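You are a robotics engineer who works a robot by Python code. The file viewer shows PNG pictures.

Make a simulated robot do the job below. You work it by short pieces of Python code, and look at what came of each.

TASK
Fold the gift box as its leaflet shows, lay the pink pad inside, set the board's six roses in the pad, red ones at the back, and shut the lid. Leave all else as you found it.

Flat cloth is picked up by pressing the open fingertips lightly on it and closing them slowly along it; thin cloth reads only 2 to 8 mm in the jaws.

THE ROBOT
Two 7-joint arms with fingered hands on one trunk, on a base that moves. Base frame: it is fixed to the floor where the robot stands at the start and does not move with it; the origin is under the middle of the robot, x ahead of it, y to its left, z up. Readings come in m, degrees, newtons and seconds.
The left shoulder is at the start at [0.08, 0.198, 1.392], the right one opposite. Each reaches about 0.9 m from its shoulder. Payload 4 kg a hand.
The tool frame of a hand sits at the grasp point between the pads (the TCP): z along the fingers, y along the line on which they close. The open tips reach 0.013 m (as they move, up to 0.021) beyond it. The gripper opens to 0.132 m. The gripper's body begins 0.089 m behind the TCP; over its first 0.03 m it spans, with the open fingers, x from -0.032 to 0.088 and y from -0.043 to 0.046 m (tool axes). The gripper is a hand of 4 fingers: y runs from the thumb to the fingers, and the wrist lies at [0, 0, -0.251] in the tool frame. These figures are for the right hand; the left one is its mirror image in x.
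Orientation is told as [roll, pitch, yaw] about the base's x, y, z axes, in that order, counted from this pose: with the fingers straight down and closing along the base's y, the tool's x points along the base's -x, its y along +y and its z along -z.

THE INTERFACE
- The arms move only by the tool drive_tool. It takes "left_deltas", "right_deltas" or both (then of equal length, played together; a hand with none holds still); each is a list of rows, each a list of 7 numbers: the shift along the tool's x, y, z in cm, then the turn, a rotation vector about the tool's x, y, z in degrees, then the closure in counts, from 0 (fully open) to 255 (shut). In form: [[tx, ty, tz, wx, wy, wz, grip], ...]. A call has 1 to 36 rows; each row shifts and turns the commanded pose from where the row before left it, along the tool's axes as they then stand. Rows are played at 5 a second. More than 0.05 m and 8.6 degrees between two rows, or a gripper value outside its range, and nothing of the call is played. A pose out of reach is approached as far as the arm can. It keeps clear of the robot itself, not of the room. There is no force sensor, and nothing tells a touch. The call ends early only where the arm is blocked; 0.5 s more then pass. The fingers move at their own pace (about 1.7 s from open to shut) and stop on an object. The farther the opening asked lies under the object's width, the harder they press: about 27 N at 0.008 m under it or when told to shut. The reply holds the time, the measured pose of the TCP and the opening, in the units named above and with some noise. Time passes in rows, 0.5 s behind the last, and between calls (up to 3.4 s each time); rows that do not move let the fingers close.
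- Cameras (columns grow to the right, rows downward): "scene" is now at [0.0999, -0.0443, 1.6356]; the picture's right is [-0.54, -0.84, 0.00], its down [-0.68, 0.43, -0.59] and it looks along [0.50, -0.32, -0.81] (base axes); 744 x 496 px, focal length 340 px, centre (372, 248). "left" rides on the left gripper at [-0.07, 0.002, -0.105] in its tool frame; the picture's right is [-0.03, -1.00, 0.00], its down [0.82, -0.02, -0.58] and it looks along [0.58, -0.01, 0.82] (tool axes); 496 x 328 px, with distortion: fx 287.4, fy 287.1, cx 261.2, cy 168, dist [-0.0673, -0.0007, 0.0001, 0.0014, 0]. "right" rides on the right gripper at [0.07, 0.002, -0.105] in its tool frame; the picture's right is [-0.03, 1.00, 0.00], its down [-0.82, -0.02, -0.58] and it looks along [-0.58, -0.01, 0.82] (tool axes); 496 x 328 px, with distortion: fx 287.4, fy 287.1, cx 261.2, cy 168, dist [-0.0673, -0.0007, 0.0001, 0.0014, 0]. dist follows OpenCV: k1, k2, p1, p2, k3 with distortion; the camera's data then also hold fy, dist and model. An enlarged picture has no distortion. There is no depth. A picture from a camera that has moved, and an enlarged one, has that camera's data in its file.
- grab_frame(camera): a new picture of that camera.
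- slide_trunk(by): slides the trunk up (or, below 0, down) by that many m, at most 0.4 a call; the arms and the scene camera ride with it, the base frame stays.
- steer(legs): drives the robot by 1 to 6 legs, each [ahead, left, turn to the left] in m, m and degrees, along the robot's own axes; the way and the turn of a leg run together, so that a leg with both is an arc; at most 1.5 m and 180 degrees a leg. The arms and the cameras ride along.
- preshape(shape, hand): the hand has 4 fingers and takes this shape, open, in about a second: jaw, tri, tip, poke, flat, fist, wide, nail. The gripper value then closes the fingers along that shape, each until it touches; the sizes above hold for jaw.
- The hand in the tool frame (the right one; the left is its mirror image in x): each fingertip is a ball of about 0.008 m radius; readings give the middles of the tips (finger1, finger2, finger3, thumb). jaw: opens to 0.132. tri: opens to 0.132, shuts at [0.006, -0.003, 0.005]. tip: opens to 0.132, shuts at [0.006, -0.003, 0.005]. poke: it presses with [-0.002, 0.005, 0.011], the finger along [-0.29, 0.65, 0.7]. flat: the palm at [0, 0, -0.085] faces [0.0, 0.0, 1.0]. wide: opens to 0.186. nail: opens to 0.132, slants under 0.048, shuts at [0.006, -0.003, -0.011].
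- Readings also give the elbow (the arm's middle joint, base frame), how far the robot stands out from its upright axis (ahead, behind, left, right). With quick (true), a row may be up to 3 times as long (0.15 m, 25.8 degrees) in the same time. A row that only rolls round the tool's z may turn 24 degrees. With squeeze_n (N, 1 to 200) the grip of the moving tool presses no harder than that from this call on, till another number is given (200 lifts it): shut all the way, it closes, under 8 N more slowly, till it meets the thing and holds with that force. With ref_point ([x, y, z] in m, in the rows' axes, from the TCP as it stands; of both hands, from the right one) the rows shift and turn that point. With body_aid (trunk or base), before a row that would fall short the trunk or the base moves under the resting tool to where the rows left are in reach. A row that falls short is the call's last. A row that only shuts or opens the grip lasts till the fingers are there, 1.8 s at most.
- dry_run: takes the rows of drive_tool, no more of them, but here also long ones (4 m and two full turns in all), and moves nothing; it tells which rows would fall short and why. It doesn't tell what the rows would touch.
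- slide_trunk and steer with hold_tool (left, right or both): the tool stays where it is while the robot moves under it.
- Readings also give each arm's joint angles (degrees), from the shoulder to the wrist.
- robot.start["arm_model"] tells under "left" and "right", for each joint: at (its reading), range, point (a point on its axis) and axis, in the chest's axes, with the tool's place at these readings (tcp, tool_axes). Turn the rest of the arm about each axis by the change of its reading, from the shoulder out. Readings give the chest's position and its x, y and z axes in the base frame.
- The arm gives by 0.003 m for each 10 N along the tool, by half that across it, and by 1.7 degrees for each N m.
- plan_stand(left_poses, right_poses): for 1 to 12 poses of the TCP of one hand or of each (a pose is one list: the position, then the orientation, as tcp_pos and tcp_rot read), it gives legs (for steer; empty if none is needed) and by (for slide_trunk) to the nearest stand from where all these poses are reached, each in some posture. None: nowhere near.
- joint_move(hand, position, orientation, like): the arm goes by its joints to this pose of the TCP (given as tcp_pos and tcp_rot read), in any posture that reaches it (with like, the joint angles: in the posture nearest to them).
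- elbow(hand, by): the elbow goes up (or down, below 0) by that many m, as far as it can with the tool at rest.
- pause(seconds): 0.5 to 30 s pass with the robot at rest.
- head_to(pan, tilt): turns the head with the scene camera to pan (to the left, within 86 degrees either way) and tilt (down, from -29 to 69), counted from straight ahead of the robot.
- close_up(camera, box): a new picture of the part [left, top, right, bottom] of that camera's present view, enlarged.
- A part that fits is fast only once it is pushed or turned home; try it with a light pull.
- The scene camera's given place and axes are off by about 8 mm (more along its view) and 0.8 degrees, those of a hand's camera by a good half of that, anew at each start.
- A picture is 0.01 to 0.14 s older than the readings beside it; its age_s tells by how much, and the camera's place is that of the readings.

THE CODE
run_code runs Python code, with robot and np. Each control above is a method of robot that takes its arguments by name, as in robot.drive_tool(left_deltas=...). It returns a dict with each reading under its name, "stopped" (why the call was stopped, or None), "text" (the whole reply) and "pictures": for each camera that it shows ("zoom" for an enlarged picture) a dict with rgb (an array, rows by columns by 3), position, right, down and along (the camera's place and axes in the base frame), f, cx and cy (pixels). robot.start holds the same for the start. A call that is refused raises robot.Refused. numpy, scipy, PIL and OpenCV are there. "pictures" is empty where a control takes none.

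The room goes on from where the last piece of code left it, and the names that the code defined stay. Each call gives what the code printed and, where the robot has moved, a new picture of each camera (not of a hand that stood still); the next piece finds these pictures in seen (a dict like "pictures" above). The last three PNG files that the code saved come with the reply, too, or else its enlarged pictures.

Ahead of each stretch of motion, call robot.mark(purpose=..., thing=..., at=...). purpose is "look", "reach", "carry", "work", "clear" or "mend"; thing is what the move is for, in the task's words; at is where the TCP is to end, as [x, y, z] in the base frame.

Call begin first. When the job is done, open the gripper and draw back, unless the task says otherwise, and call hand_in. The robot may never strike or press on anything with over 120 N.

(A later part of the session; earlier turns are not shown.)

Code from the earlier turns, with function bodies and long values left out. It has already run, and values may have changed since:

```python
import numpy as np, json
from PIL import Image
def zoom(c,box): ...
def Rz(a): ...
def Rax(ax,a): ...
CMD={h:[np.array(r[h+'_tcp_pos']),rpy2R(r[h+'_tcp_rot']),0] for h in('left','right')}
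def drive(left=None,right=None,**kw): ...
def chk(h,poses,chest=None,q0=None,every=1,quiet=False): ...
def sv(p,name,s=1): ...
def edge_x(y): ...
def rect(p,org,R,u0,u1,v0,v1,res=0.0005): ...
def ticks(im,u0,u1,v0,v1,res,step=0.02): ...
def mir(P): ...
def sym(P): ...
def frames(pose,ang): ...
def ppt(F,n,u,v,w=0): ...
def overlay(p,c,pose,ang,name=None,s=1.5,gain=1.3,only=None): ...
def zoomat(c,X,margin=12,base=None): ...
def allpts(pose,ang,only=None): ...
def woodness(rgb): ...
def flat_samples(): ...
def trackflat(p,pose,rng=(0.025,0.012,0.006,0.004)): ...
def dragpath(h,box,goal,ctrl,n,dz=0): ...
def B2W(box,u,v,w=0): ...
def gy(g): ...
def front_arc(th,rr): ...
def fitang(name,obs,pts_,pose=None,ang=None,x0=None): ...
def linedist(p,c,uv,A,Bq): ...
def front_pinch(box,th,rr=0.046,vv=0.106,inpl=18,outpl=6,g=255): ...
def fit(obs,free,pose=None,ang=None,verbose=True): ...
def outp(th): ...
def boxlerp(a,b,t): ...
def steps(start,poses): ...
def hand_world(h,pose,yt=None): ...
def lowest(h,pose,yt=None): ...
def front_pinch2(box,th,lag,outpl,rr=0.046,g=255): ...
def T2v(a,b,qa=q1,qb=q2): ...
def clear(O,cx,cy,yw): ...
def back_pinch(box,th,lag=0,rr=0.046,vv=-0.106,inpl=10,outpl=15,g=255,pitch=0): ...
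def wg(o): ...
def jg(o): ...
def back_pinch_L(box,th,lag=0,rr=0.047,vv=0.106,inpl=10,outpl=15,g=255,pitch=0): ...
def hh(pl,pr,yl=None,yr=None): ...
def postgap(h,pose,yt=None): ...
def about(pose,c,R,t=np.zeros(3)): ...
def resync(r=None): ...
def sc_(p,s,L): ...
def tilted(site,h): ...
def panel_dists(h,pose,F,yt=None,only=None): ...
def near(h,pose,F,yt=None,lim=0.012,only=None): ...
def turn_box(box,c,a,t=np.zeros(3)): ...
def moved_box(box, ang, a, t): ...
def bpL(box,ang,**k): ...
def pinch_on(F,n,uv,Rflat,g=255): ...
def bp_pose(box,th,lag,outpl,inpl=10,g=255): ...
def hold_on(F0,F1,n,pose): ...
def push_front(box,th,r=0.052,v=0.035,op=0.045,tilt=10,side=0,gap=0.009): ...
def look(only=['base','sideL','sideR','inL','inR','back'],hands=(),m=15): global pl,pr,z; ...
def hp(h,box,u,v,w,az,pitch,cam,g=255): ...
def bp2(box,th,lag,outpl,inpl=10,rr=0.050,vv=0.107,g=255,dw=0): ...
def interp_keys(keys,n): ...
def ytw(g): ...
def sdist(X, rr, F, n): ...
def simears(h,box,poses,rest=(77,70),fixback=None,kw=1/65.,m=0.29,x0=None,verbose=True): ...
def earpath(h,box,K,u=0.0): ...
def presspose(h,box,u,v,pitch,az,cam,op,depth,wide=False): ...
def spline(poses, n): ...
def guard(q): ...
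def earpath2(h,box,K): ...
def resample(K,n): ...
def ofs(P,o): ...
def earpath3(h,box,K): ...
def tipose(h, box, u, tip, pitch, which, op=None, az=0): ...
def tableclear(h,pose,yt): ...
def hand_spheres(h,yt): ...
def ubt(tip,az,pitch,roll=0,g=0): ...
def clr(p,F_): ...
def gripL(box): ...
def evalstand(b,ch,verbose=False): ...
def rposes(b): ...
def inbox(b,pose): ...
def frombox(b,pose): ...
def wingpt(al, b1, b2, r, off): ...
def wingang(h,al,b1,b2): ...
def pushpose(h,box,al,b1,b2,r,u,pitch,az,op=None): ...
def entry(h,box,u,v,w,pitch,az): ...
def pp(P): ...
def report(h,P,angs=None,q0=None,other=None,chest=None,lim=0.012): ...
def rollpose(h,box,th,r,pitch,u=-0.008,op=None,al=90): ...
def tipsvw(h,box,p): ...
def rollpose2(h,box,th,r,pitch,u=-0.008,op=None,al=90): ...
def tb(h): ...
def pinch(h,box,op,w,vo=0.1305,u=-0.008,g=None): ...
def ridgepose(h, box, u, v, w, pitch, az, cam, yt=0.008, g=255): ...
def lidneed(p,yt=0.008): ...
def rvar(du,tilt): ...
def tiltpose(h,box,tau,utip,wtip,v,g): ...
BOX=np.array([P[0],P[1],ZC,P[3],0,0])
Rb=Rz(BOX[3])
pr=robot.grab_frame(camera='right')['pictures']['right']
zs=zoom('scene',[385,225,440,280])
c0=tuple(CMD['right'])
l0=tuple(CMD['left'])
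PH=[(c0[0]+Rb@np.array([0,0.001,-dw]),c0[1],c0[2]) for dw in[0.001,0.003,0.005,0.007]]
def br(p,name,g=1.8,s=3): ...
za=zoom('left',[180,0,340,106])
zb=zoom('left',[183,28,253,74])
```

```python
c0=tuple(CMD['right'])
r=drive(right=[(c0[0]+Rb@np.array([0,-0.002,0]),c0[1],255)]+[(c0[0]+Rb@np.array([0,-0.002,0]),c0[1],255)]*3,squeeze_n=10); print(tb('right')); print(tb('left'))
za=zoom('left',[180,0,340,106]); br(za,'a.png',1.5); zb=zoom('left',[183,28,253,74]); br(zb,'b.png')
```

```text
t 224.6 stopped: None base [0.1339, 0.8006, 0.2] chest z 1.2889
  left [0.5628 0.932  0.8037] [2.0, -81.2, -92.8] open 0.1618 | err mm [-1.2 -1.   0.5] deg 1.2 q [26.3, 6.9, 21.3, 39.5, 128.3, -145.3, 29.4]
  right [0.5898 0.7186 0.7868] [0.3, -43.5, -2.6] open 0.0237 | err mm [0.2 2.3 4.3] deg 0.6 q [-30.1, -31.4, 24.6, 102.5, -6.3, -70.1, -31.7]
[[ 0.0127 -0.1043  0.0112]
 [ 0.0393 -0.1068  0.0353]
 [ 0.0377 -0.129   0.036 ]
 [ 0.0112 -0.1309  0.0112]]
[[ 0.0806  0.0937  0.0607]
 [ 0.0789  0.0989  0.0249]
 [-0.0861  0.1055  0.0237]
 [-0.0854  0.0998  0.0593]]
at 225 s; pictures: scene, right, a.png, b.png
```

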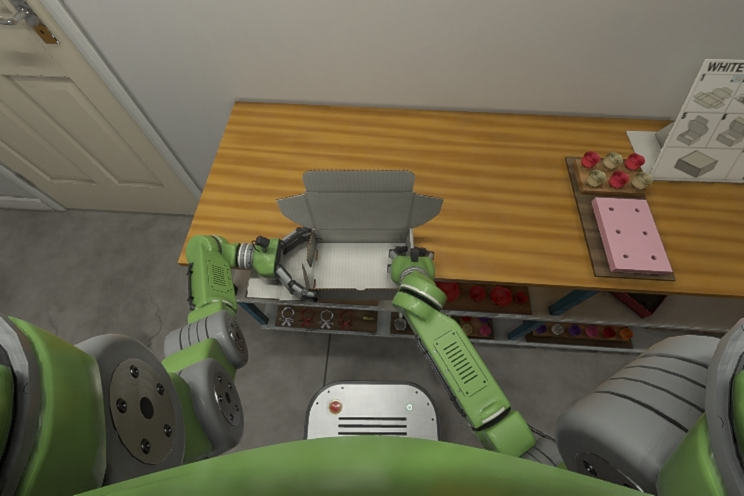

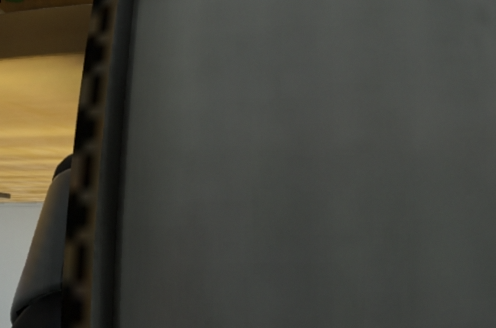

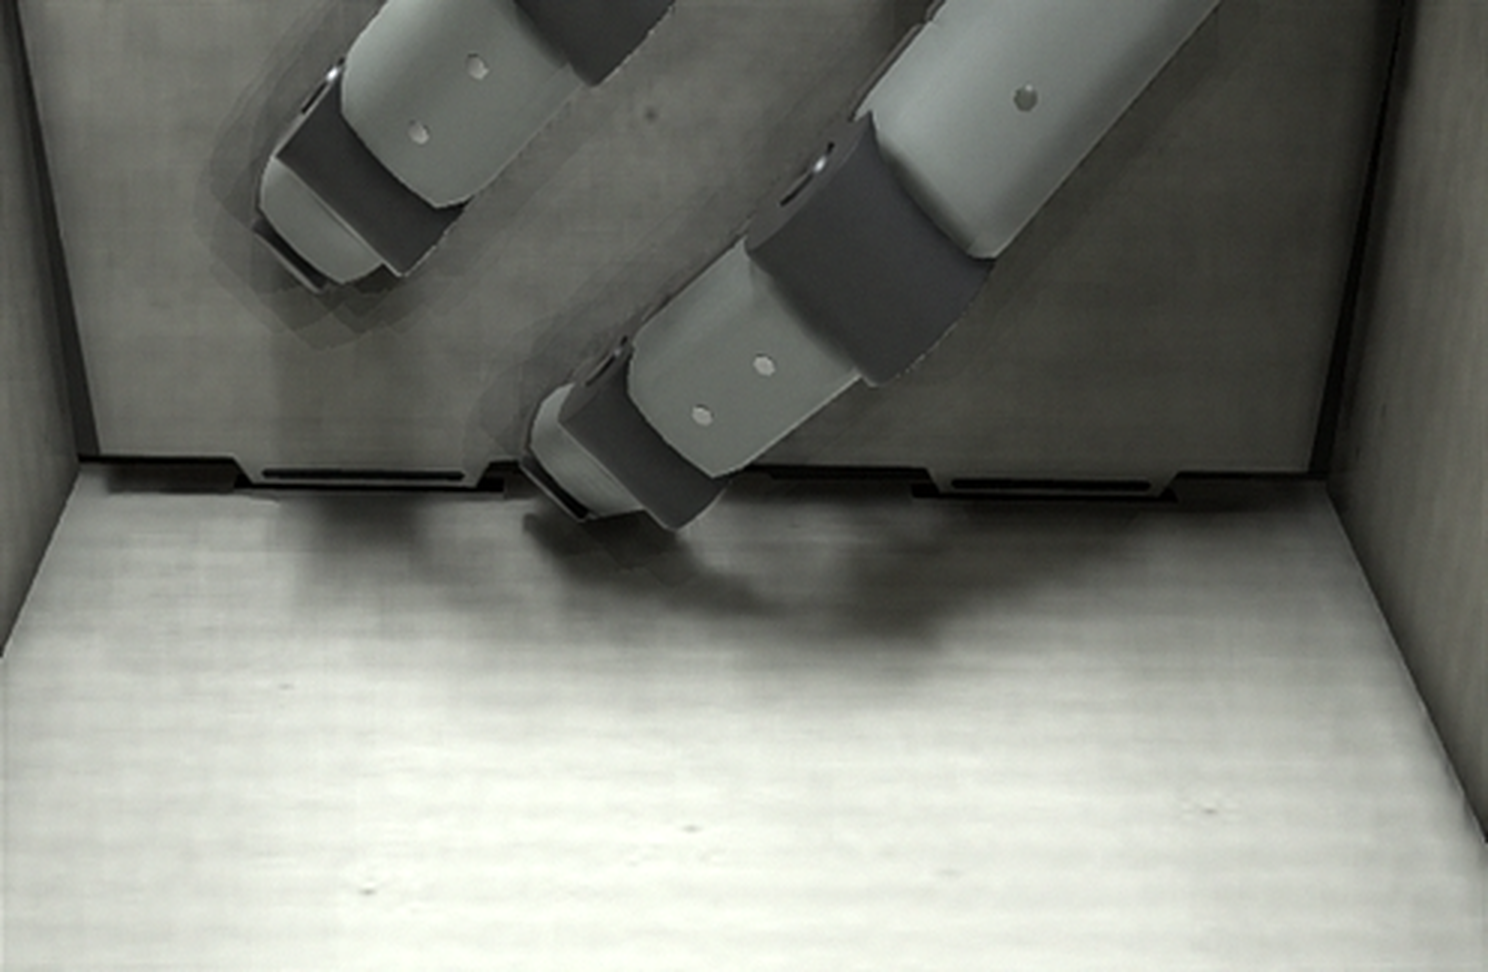

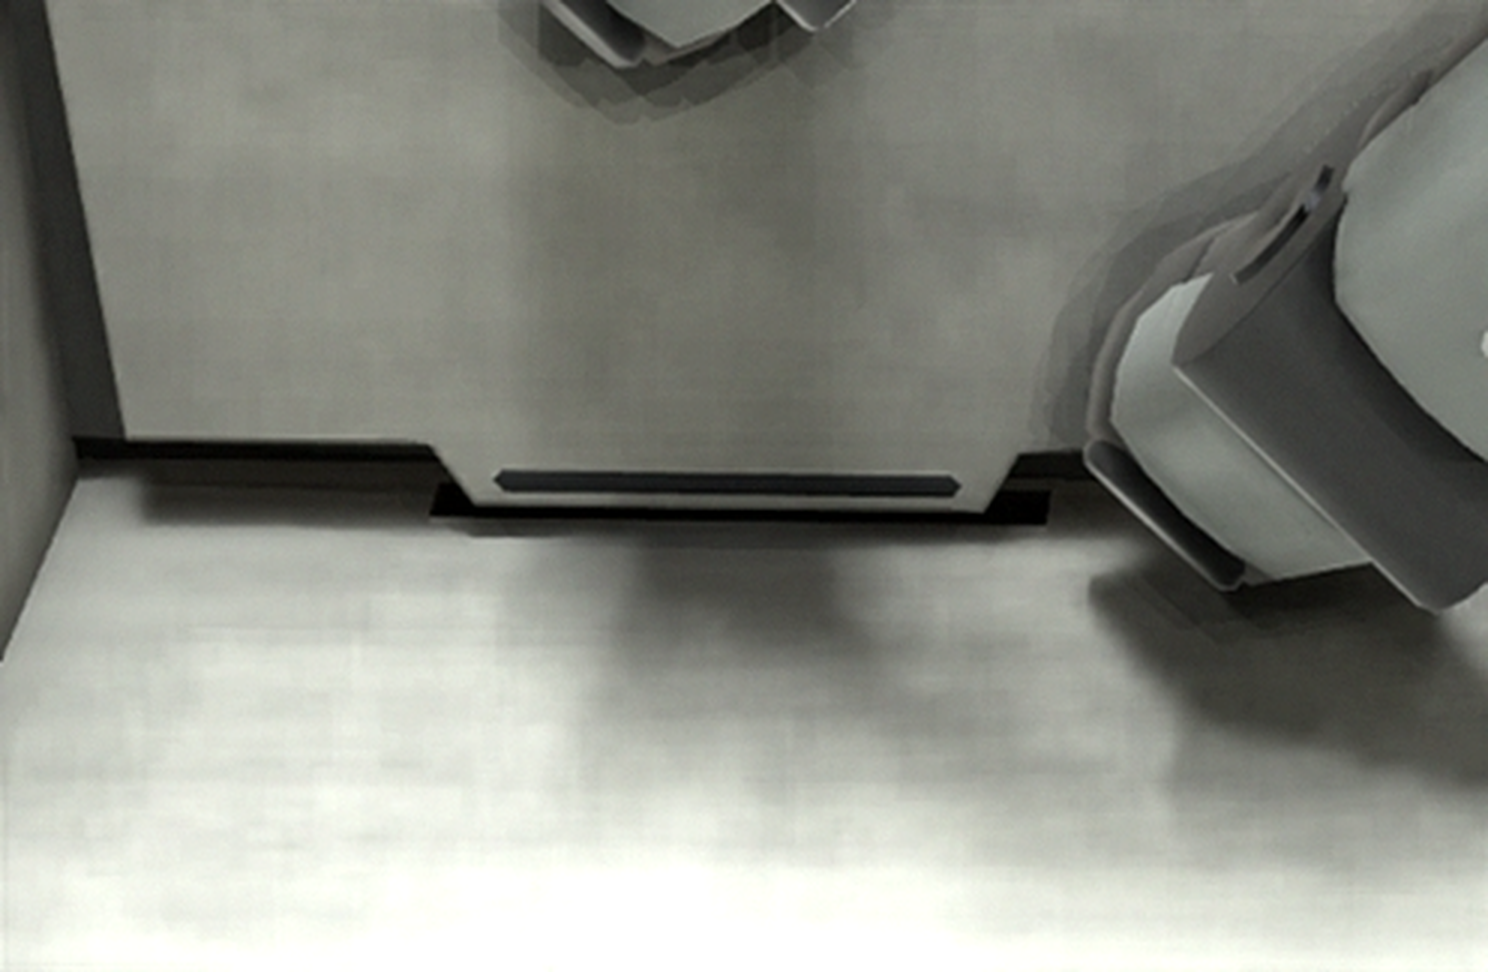

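```python
c0=tuple(CMD['right']); piv=c0[0]+c0[1]@np.array([0.018,0,0.004])
PH=[about(c0,piv,Rb@Rax([0,1,0],-t)@Rb.T,Rb@np.array([0.0002*t,0,0])) for t in(1.5,3.5,5.5)]
o=chk('right',PH); r=drive(right=PH); print(tb('right')); print(tb('left'))
za=zoom('left',[180,0,340,106]); br(za,'a.png',1.5); zb=zoom('left',[183,28,253,74]); br(zb,'b.png'); zs=zoom('scene',[385,225,440,280]); sv(zs,'c.png',1.5)
```

```text
0 [0.59  0.716 0.783] q [-30 -32  23 102  -9 -66 -32] e 0.0mm 0.0 post 1.069 dq 4 elbow [0.15 0.57 0.98] wr [0.41 0.72 0.96]
1 [0.589 0.716 0.783] q [-31 -32  22 102 -13 -63 -30] e 0.0mm 0.0 post 1.068 dq 3 elbow [0.14 0.56 0.98] wr [0.4  0.72 0.95]
2 [0.589 0.716 0.783] q [-32 -32  21 103 -16 -61 -28] e 0.0mm 0.0 post 1.066 dq 3 elbow [0.14 0.56 0.98] wr [0.4  0.72 0.95]
t 225.7 stopped: None base [0.1339, 0.8005, 0.2] chest z 1.2889
  left [0.563  0.9315 0.8029] [12.4, -81.1, -103.1] open 0.1616 | err mm [-1.  -1.5 -0.3] deg 2.3 q [26.4, 6.6, 21.2, 40.1, 128.3, -145.2, 28.0]
  right [0.5887 0.719  0.7892] [-0.2, -47.3, -2.1] open 0.0191 | err mm [-0.5  2.7  5.8] deg 2.2 q [-32.2, -32.0, 22.9, 102.9, -12.6, -66.2, -28.4]
[[ 0.0122 -0.1057  0.013 ]
 [ 0.0379 -0.1076  0.0377]
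 [ 0.036  -0.1301  0.039 ]
 [ 0.0114 -0.1303  0.0117]]
[[ 0.0802  0.0932  0.0622]
 [ 0.0795  0.0984  0.0263]
 [-0.0872  0.1045  0.0207]
 [-0.0857  0.0993  0.0562]]
at 226 s; pictures: scene, right, left, a.png, b.png, c.png
```

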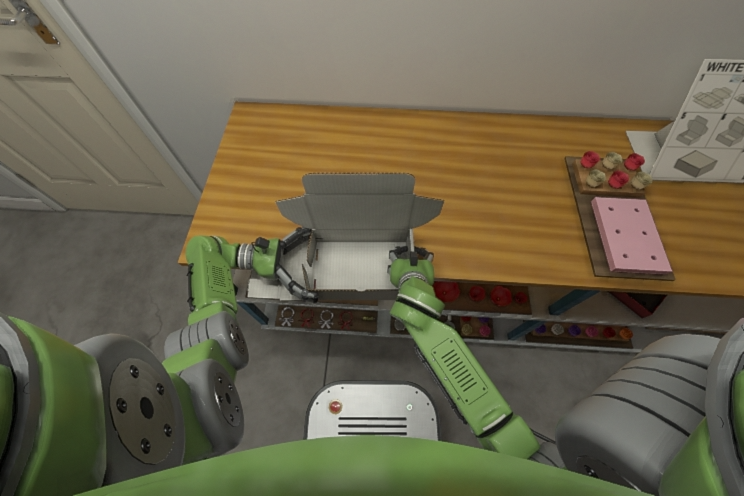

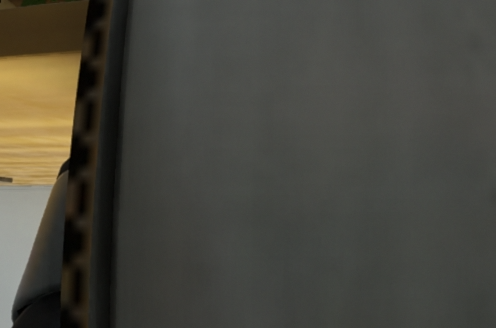

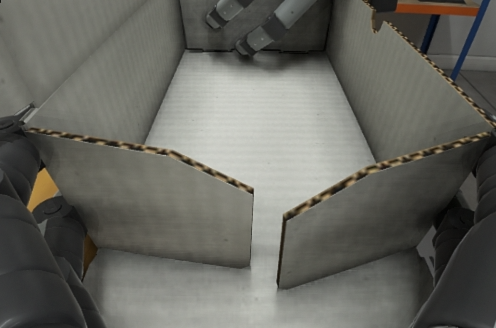

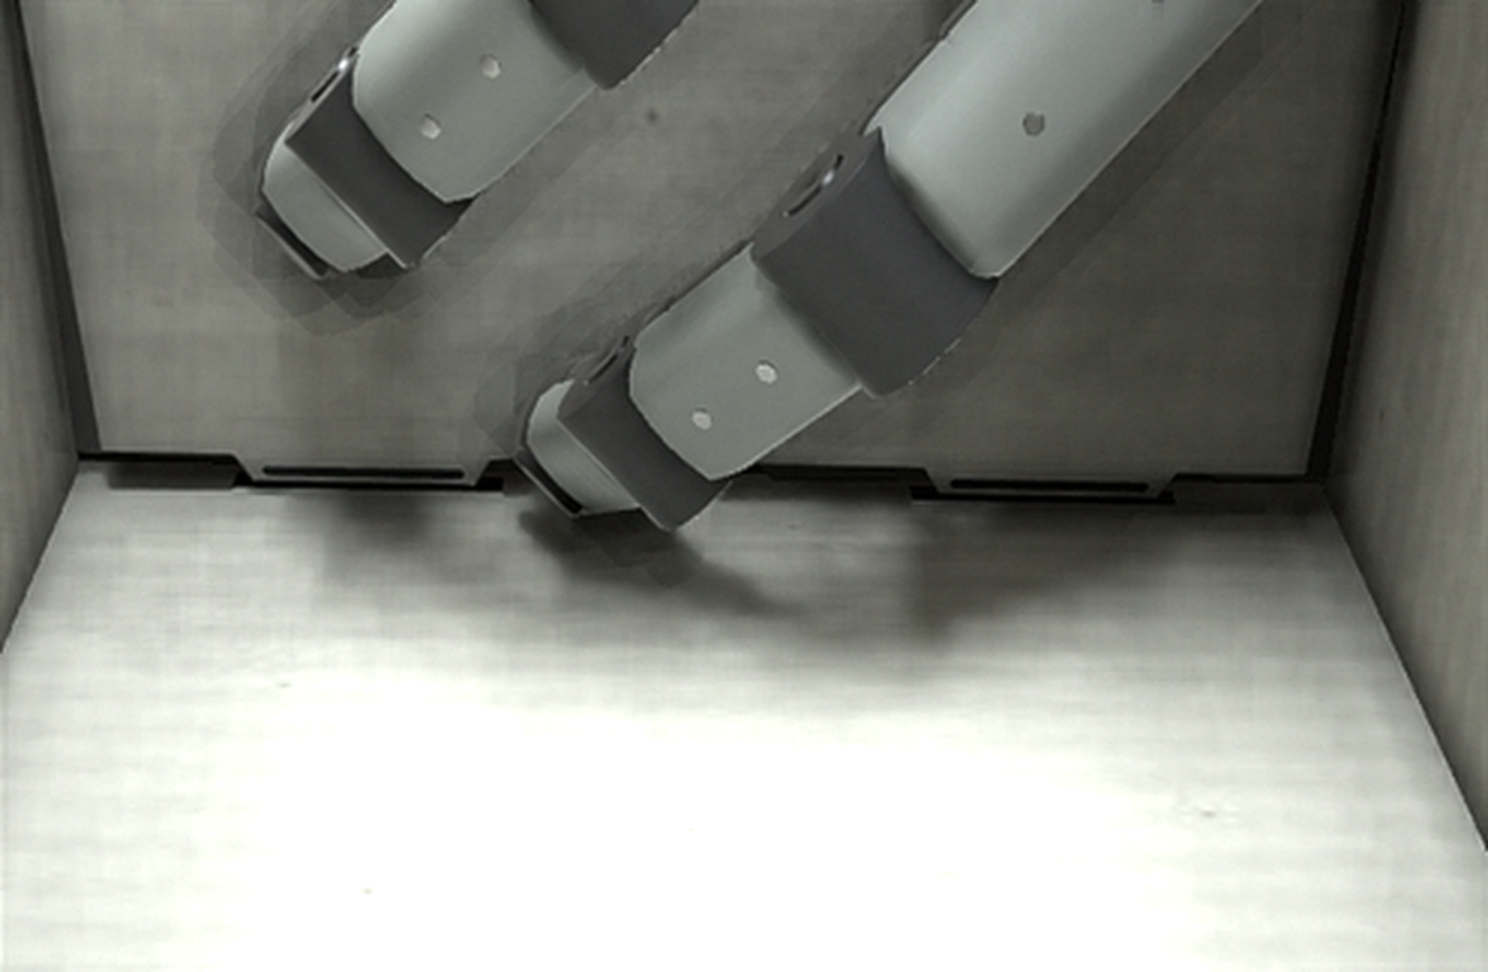

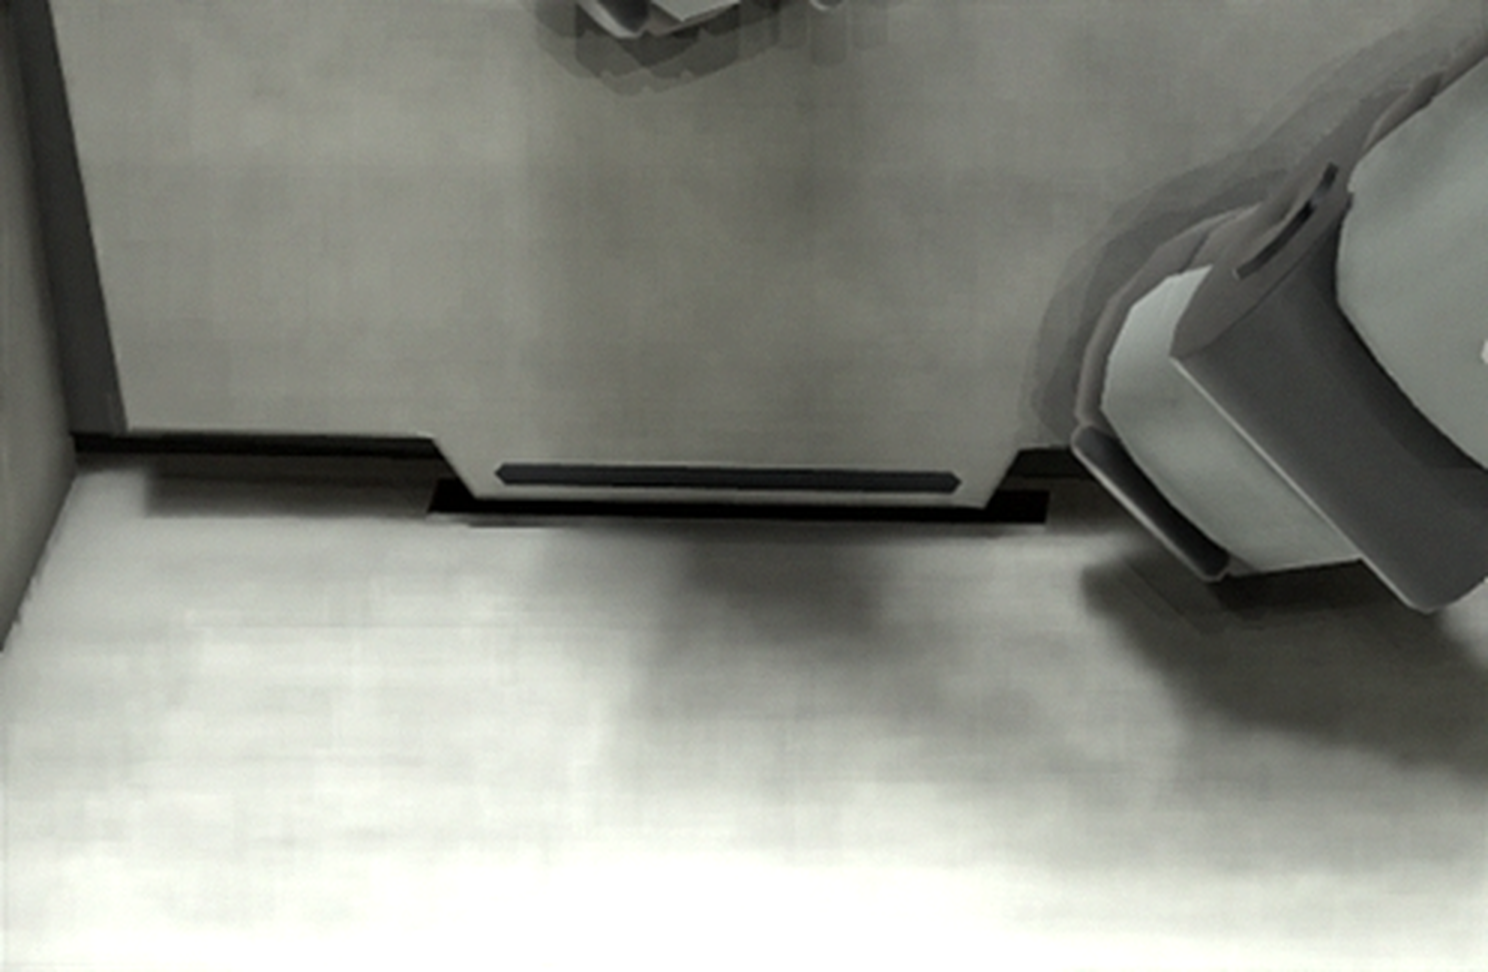

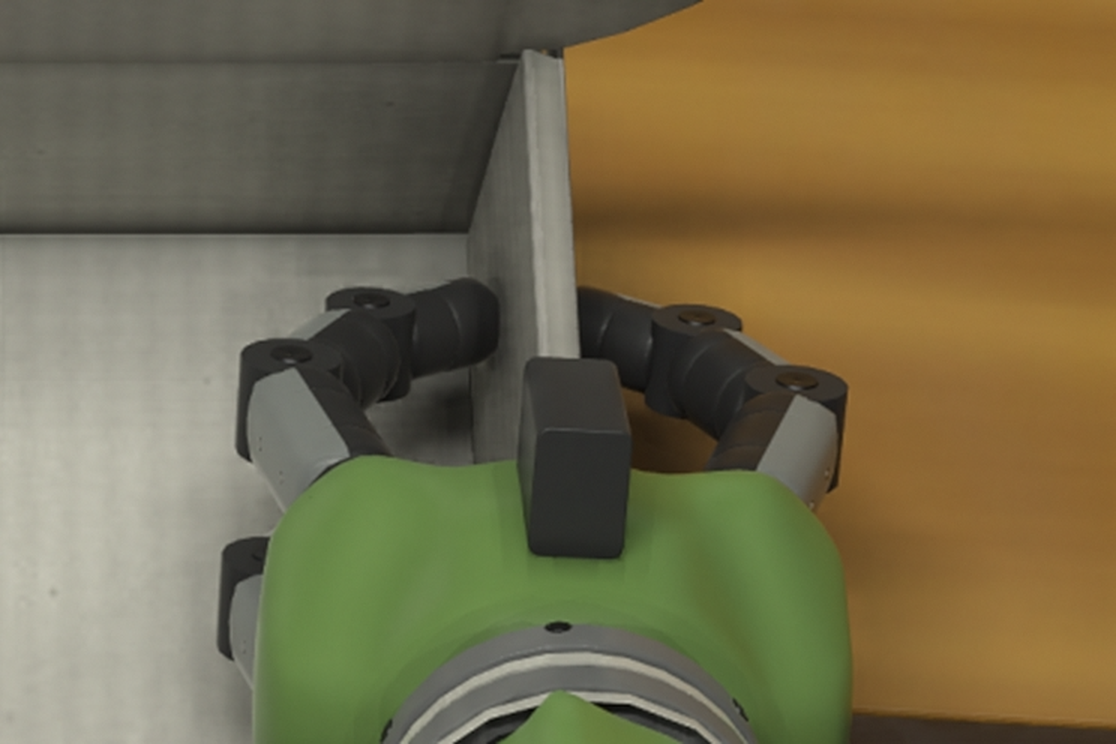

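```python
c0=tuple(CMD['right']); l0=tuple(CMD['left'])
r=drive(left=[l0]*3,right=[c0]*3,squeeze_n=6); print(tb('right')); print(tb('left'))
za=zoom('left',[180,0,340,106]); br(za,'a.png',1.5); zb=zoom('left',[183,28,253,74]); br(zb,'b.png')
```

```text
t 226.8 stopped: None base [0.1339, 0.8006, 0.2] chest z 1.2889
  left [0.5633 0.9329 0.8033] [8.2, -81.0, -99.3] open 0.1622 | err mm [-0.7 -0.1  0.1] deg 1.6 q [26.3, 7.0, 21.3, 39.6, 128.3, -145.8, 28.8]
  right [0.5885 0.7193 0.7896] [-0.2, -47.7, -2.2] open 0.019 | err mm [-0.7  3.   6.2] deg 1.8 q [-32.3, -32.1, 22.7, 103.0, -13.2, -65.6, -28.1]
[[ 0.0135 -0.1042  0.0127]
 [ 0.0378 -0.1074  0.0382]
 [ 0.0357 -0.1298  0.0395]
 [ 0.0125 -0.1313  0.0108]]
[[ 0.0851  0.0971  0.0615]
 [ 0.083   0.0989  0.026 ]
 [-0.0879  0.1076  0.0225]
 [-0.0888  0.1022  0.0577]]
at 227 s; pictures: scene, left, a.png, b.png
```

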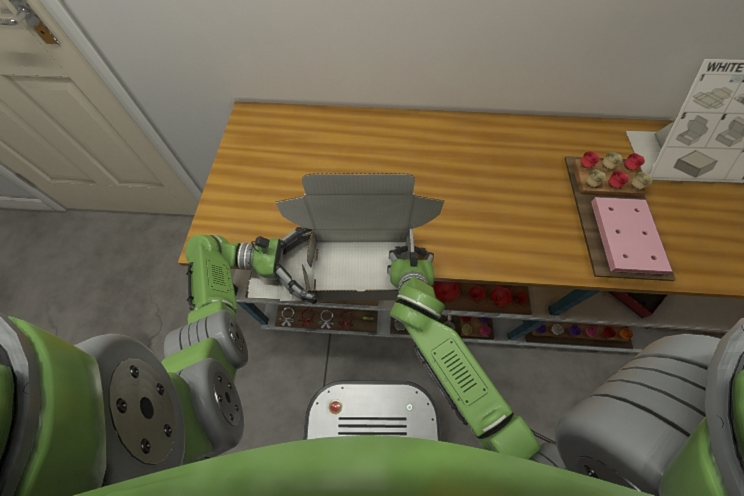

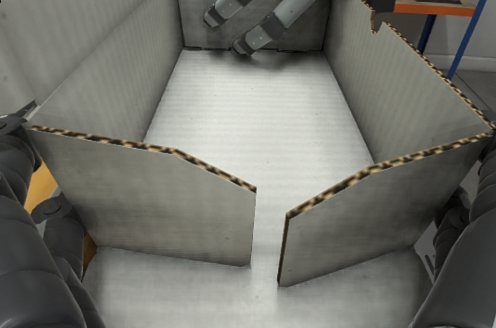

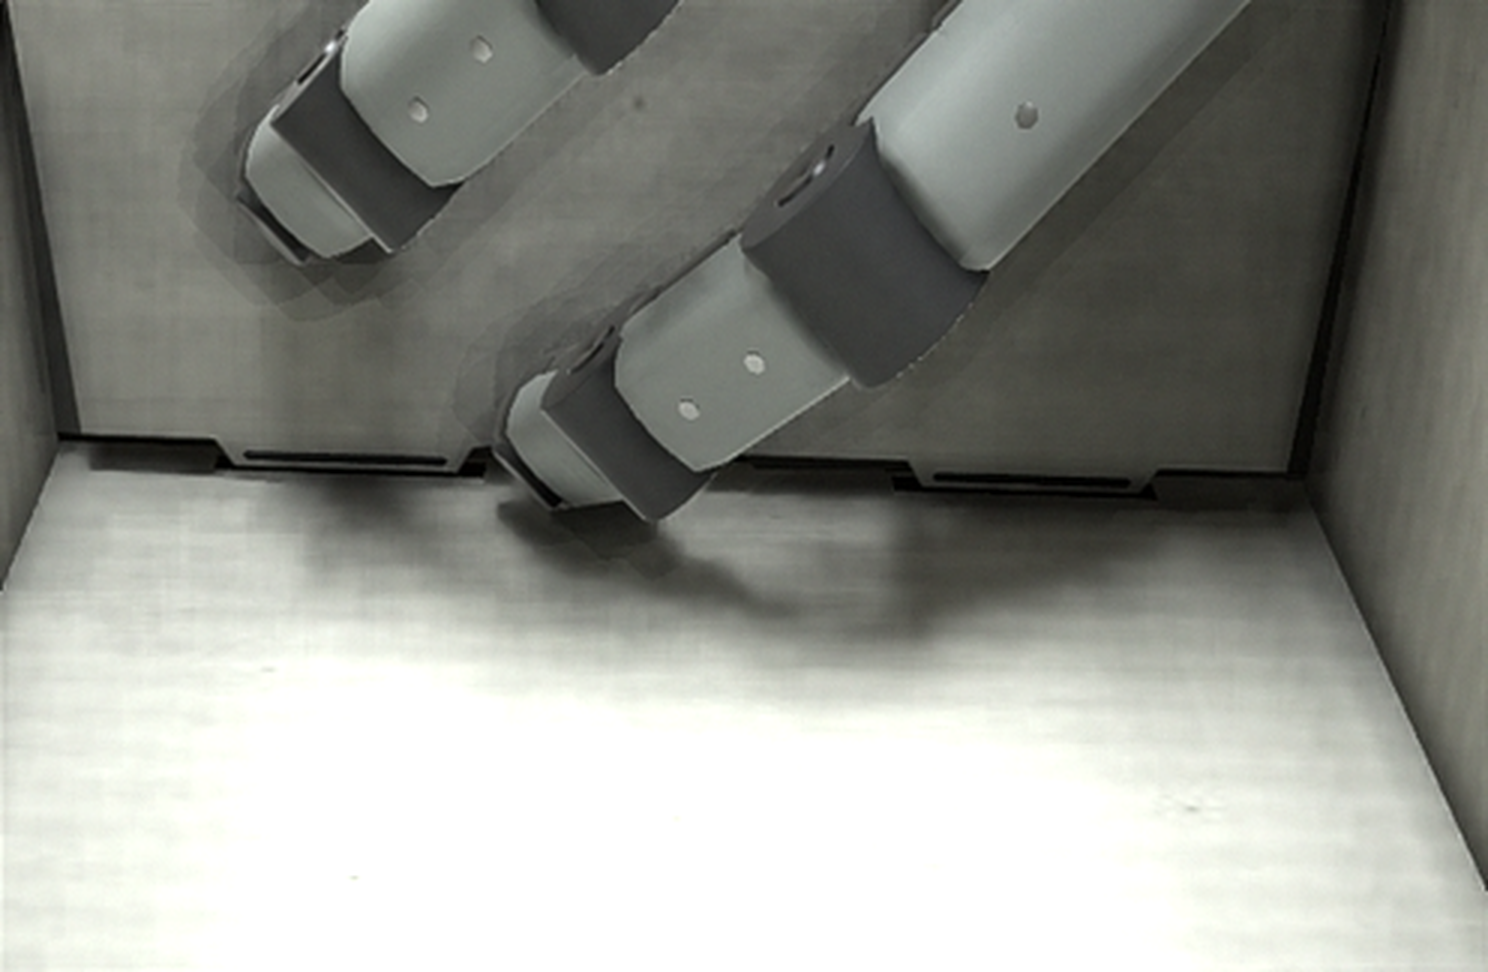

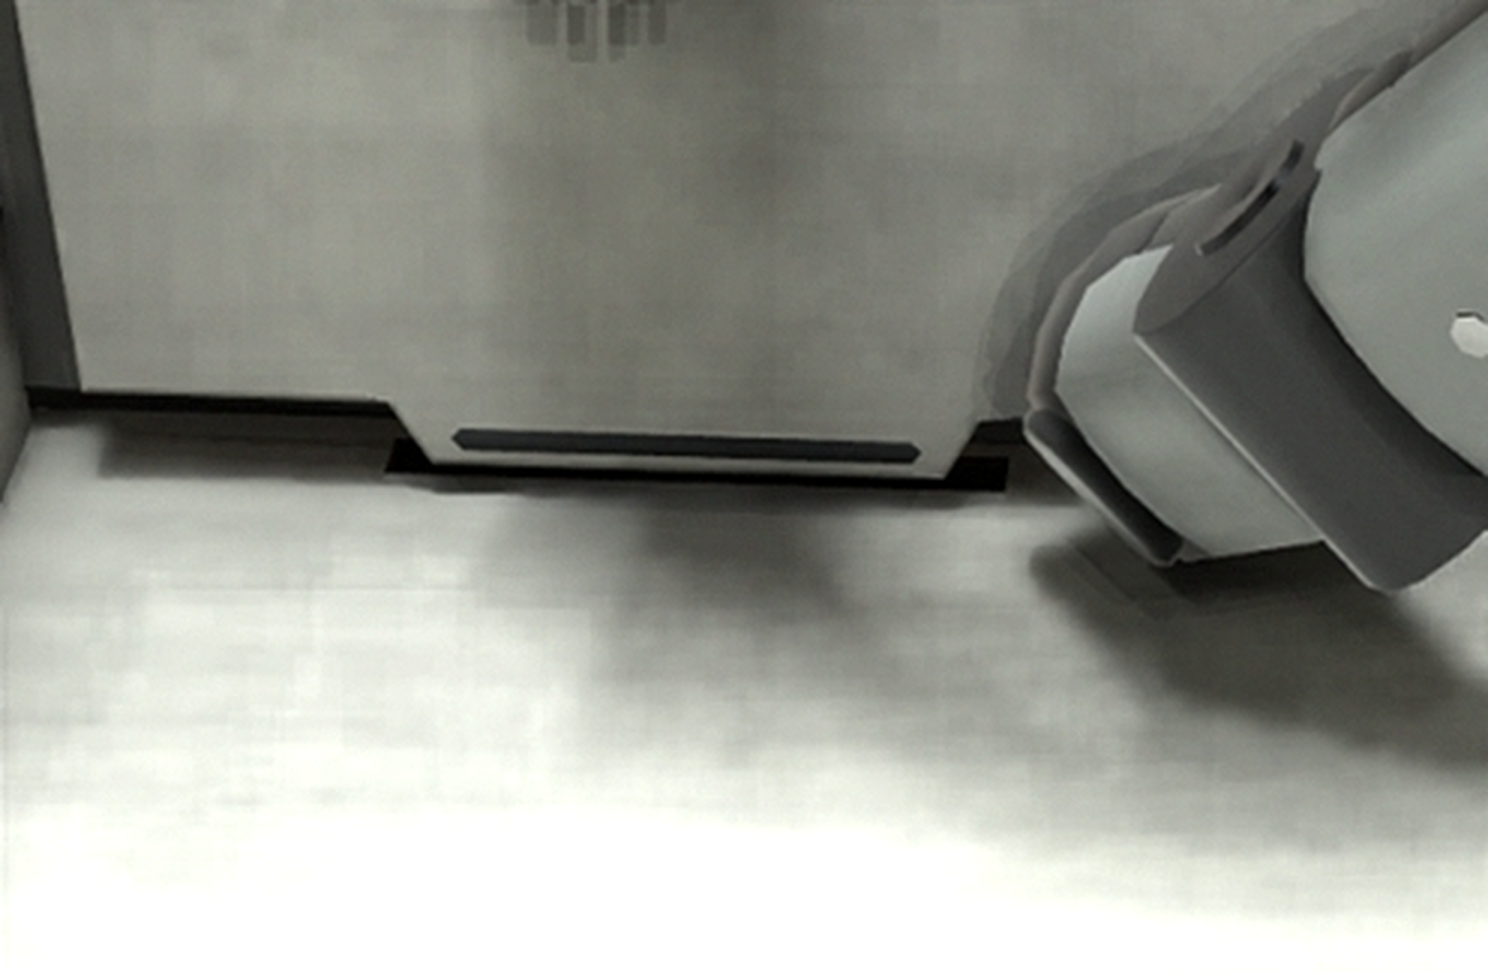

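```python
c0=tuple(CMD['right']); l0=tuple(CMD['left'])
t1=tiltpose('right',BOX,46,0.011,0.018,0.118,255); t2=tiltpose('right',BOX,43,0.008,0.026,0.117,wg(0.05)); 
PH=[(t1[0],t1[1],wg(0.034)),t2,t2,t2]
robot.mark(purpose='work',thing='right inner wall of the gift box: check that it holds',at=[float(x) for x in t2[0]])
r=drive(left=[l0],right=PH,squeeze_n=12); print(tb('right')); print(tb('left'))
za=zoom('left',[180,0,340,106]); br(za,'a.png',1.5); pr=robot.grab_frame(camera='right')['pictures']['right']; br(pr,'b.png',2,2); zs=zoom('scene',[385,225,440,280]); sv(zs,'c.png',1.5)
```

```text
t 228.1 stopped: None base [0.1339, 0.8005, 0.2] chest z 1.2889
  left [0.5634 0.932  0.8045] [-1.5, -81.2, -90.2] open 0.1622 | err mm [-0.6 -1.   1.3] deg 0.3 q [26.1, 7.6, 21.3, 38.5, 128.7, -146.4, 30.3]
  right [0.5858 0.7162 0.8015] [0.5, -43.3, 0.3] open 0.0515 | err mm [ 0.4 -1.9 -0.9] deg 0.5 q [-28.6, -33.9, 26.4, 105.6, -2.4, -70.8, -37.3]
[[ 0.0099 -0.0797  0.0244]
 [ 0.0365 -0.0869  0.0491]
 [ 0.0369 -0.1509  0.0482]
 [ 0.0094 -0.151   0.0238]]
[[ 0.0818  0.0915  0.0602]
 [ 0.0811  0.0959  0.0249]
 [-0.0882  0.1074  0.026 ]
 [-0.0883  0.1017  0.0627]]
at 228 s; pictures: scene, right, left, a.png, b.png, c.png
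```

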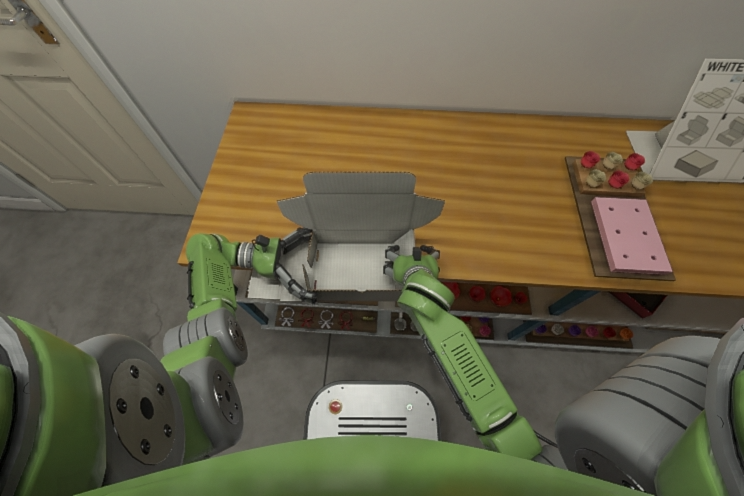

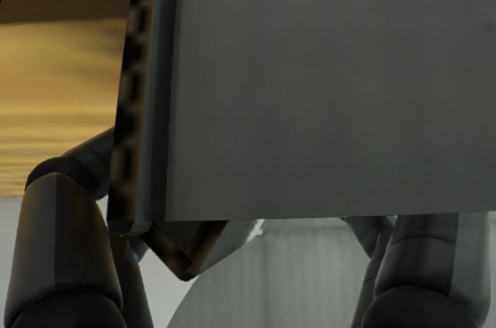

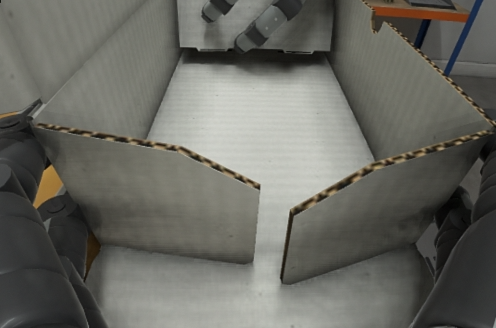

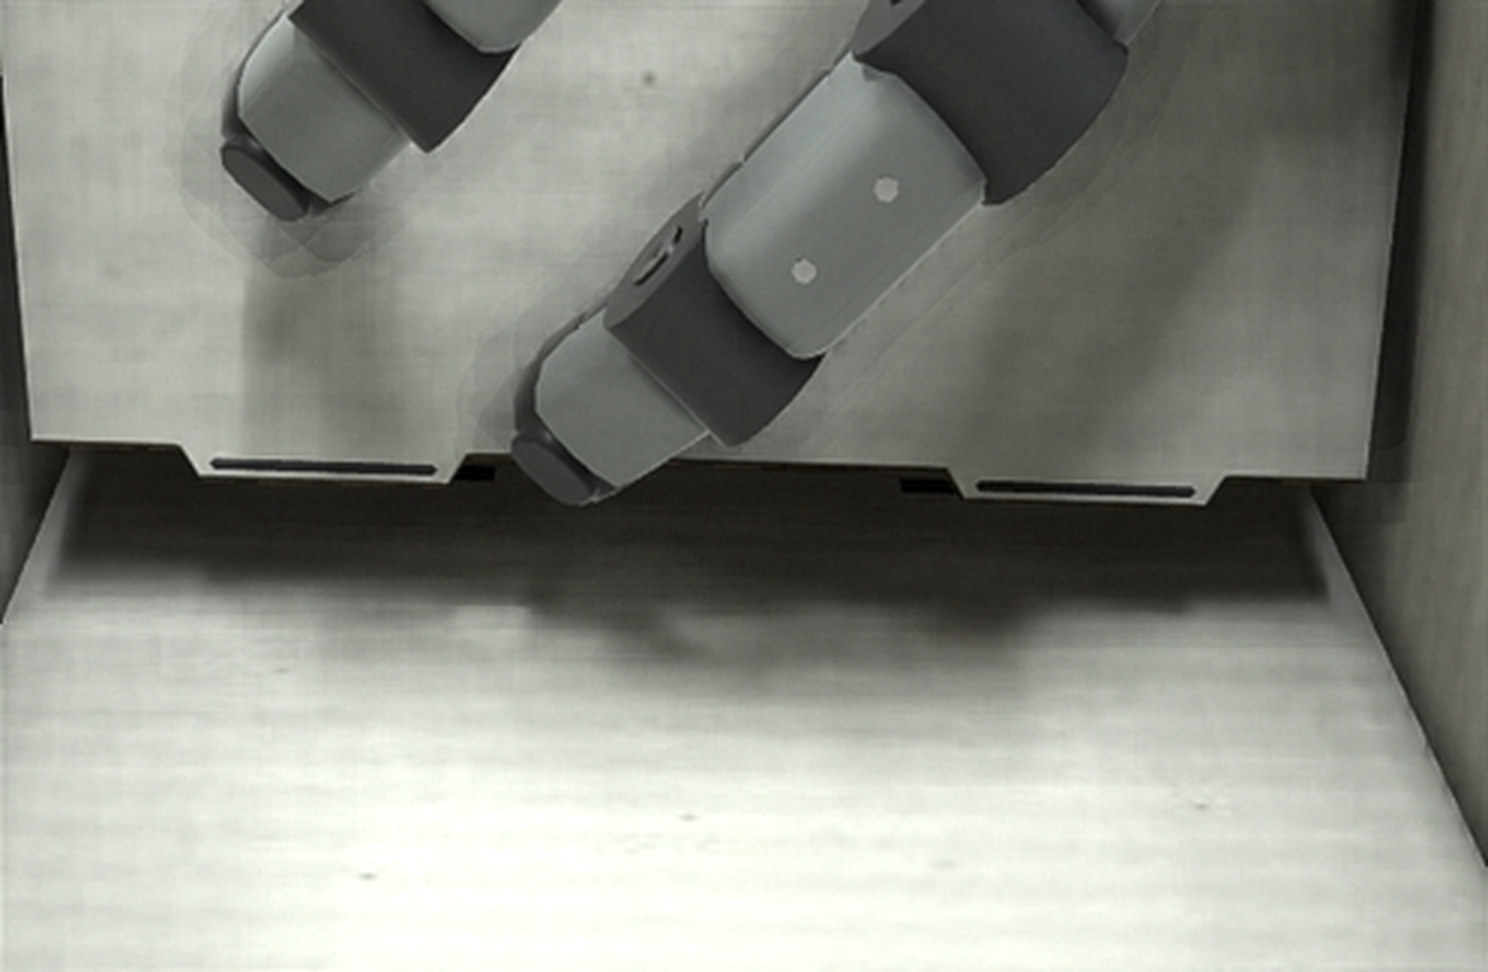

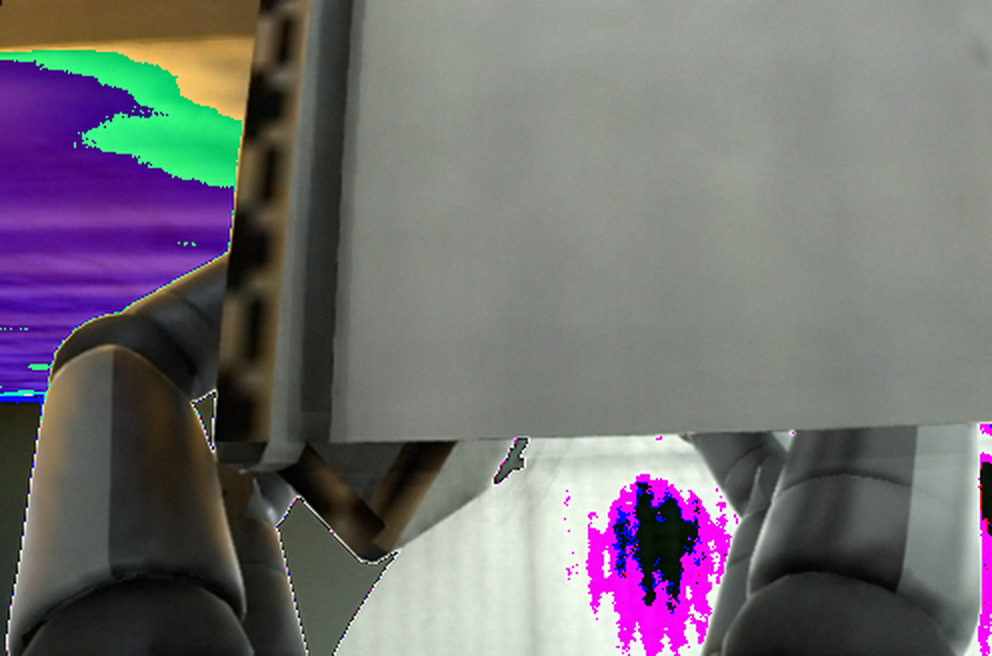

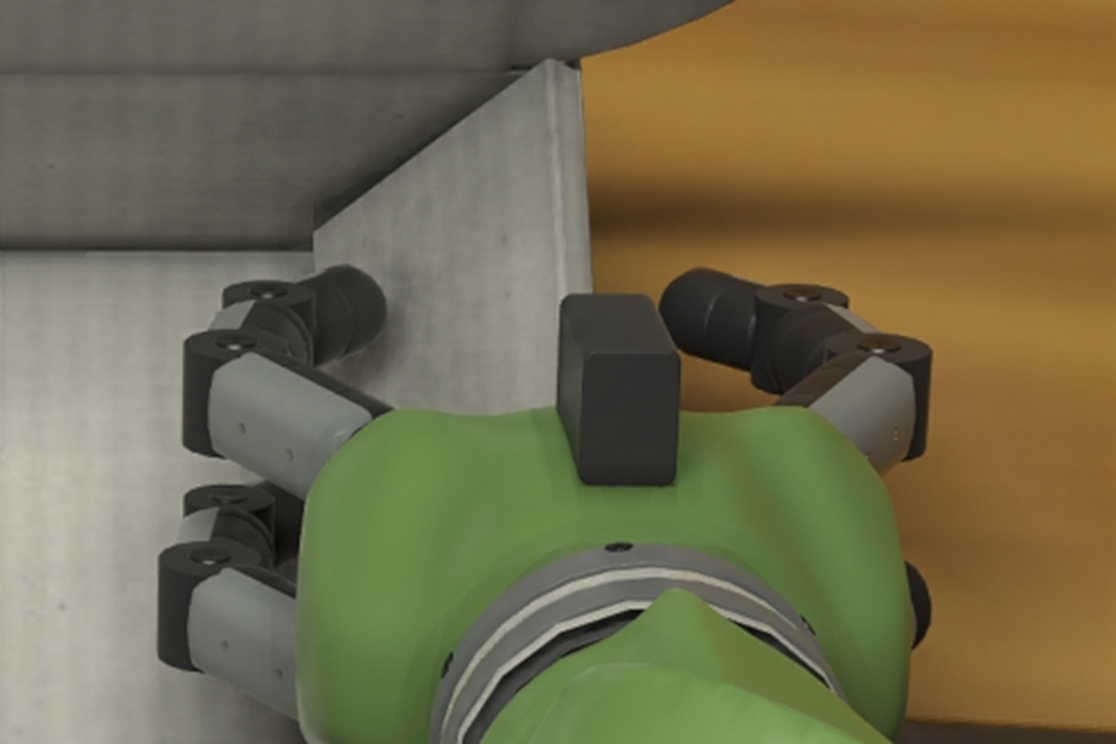

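```python
def br(p,name,g=1.8,s=3): Image.fromarray(np.clip(p['rgb']*float(g),0,255).astype(np.uint8)).resize((int(p['rgb'].shape[1]*s),int(p['rgb'].shape[0]*s)),Image.LANCZOS).save(name)
c0=tuple(CMD['right']); t3=(c0[0]+Rb@np.array([0,-0.001,-0.003]),c0[1],255)
robot.mark(purpose='mend',thing='right inner wall: pinch it upright again',at=[float(x) for x in t3[0]])
r=drive(right=[t3]*6,squeeze_n=10); print(tb('right'))
look(hands=('left',),only=['base','sideR','back'],m=10); pr=robot.grab_frame(camera='right')['pictures']['right']; br(pr,'c.png',1.7,2)
```

```text
t 229.8 stopped: None base [0.1339, 0.8006, 0.2] chest z 1.2889
  left [0.5632 0.932  0.8045] [-2.1, -81.2, -89.5] open 0.1627 | err mm [-0.8 -1.   1.3] deg 0.4 q [26.1, 7.5, 21.3, 38.6, 128.6, -146.3, 30.4]
  right [0.587  0.7153 0.799 ] [0.3, -43.3, 0.4] open 0.0205 | err mm [ 1.6 -1.8 -0.4] deg 0.4 q [-28.1, -33.9, 26.1, 105.3, -2.4, -70.1, -37.9]
[[ 0.0104 -0.0797  0.0219]
 [ 0.0385 -0.0945  0.0455]
 [ 0.0378 -0.1334  0.0454]
 [ 0.0118 -0.133   0.0196]]
at 230 s; pictures: scene, right, a.png, b.png, c.png
```

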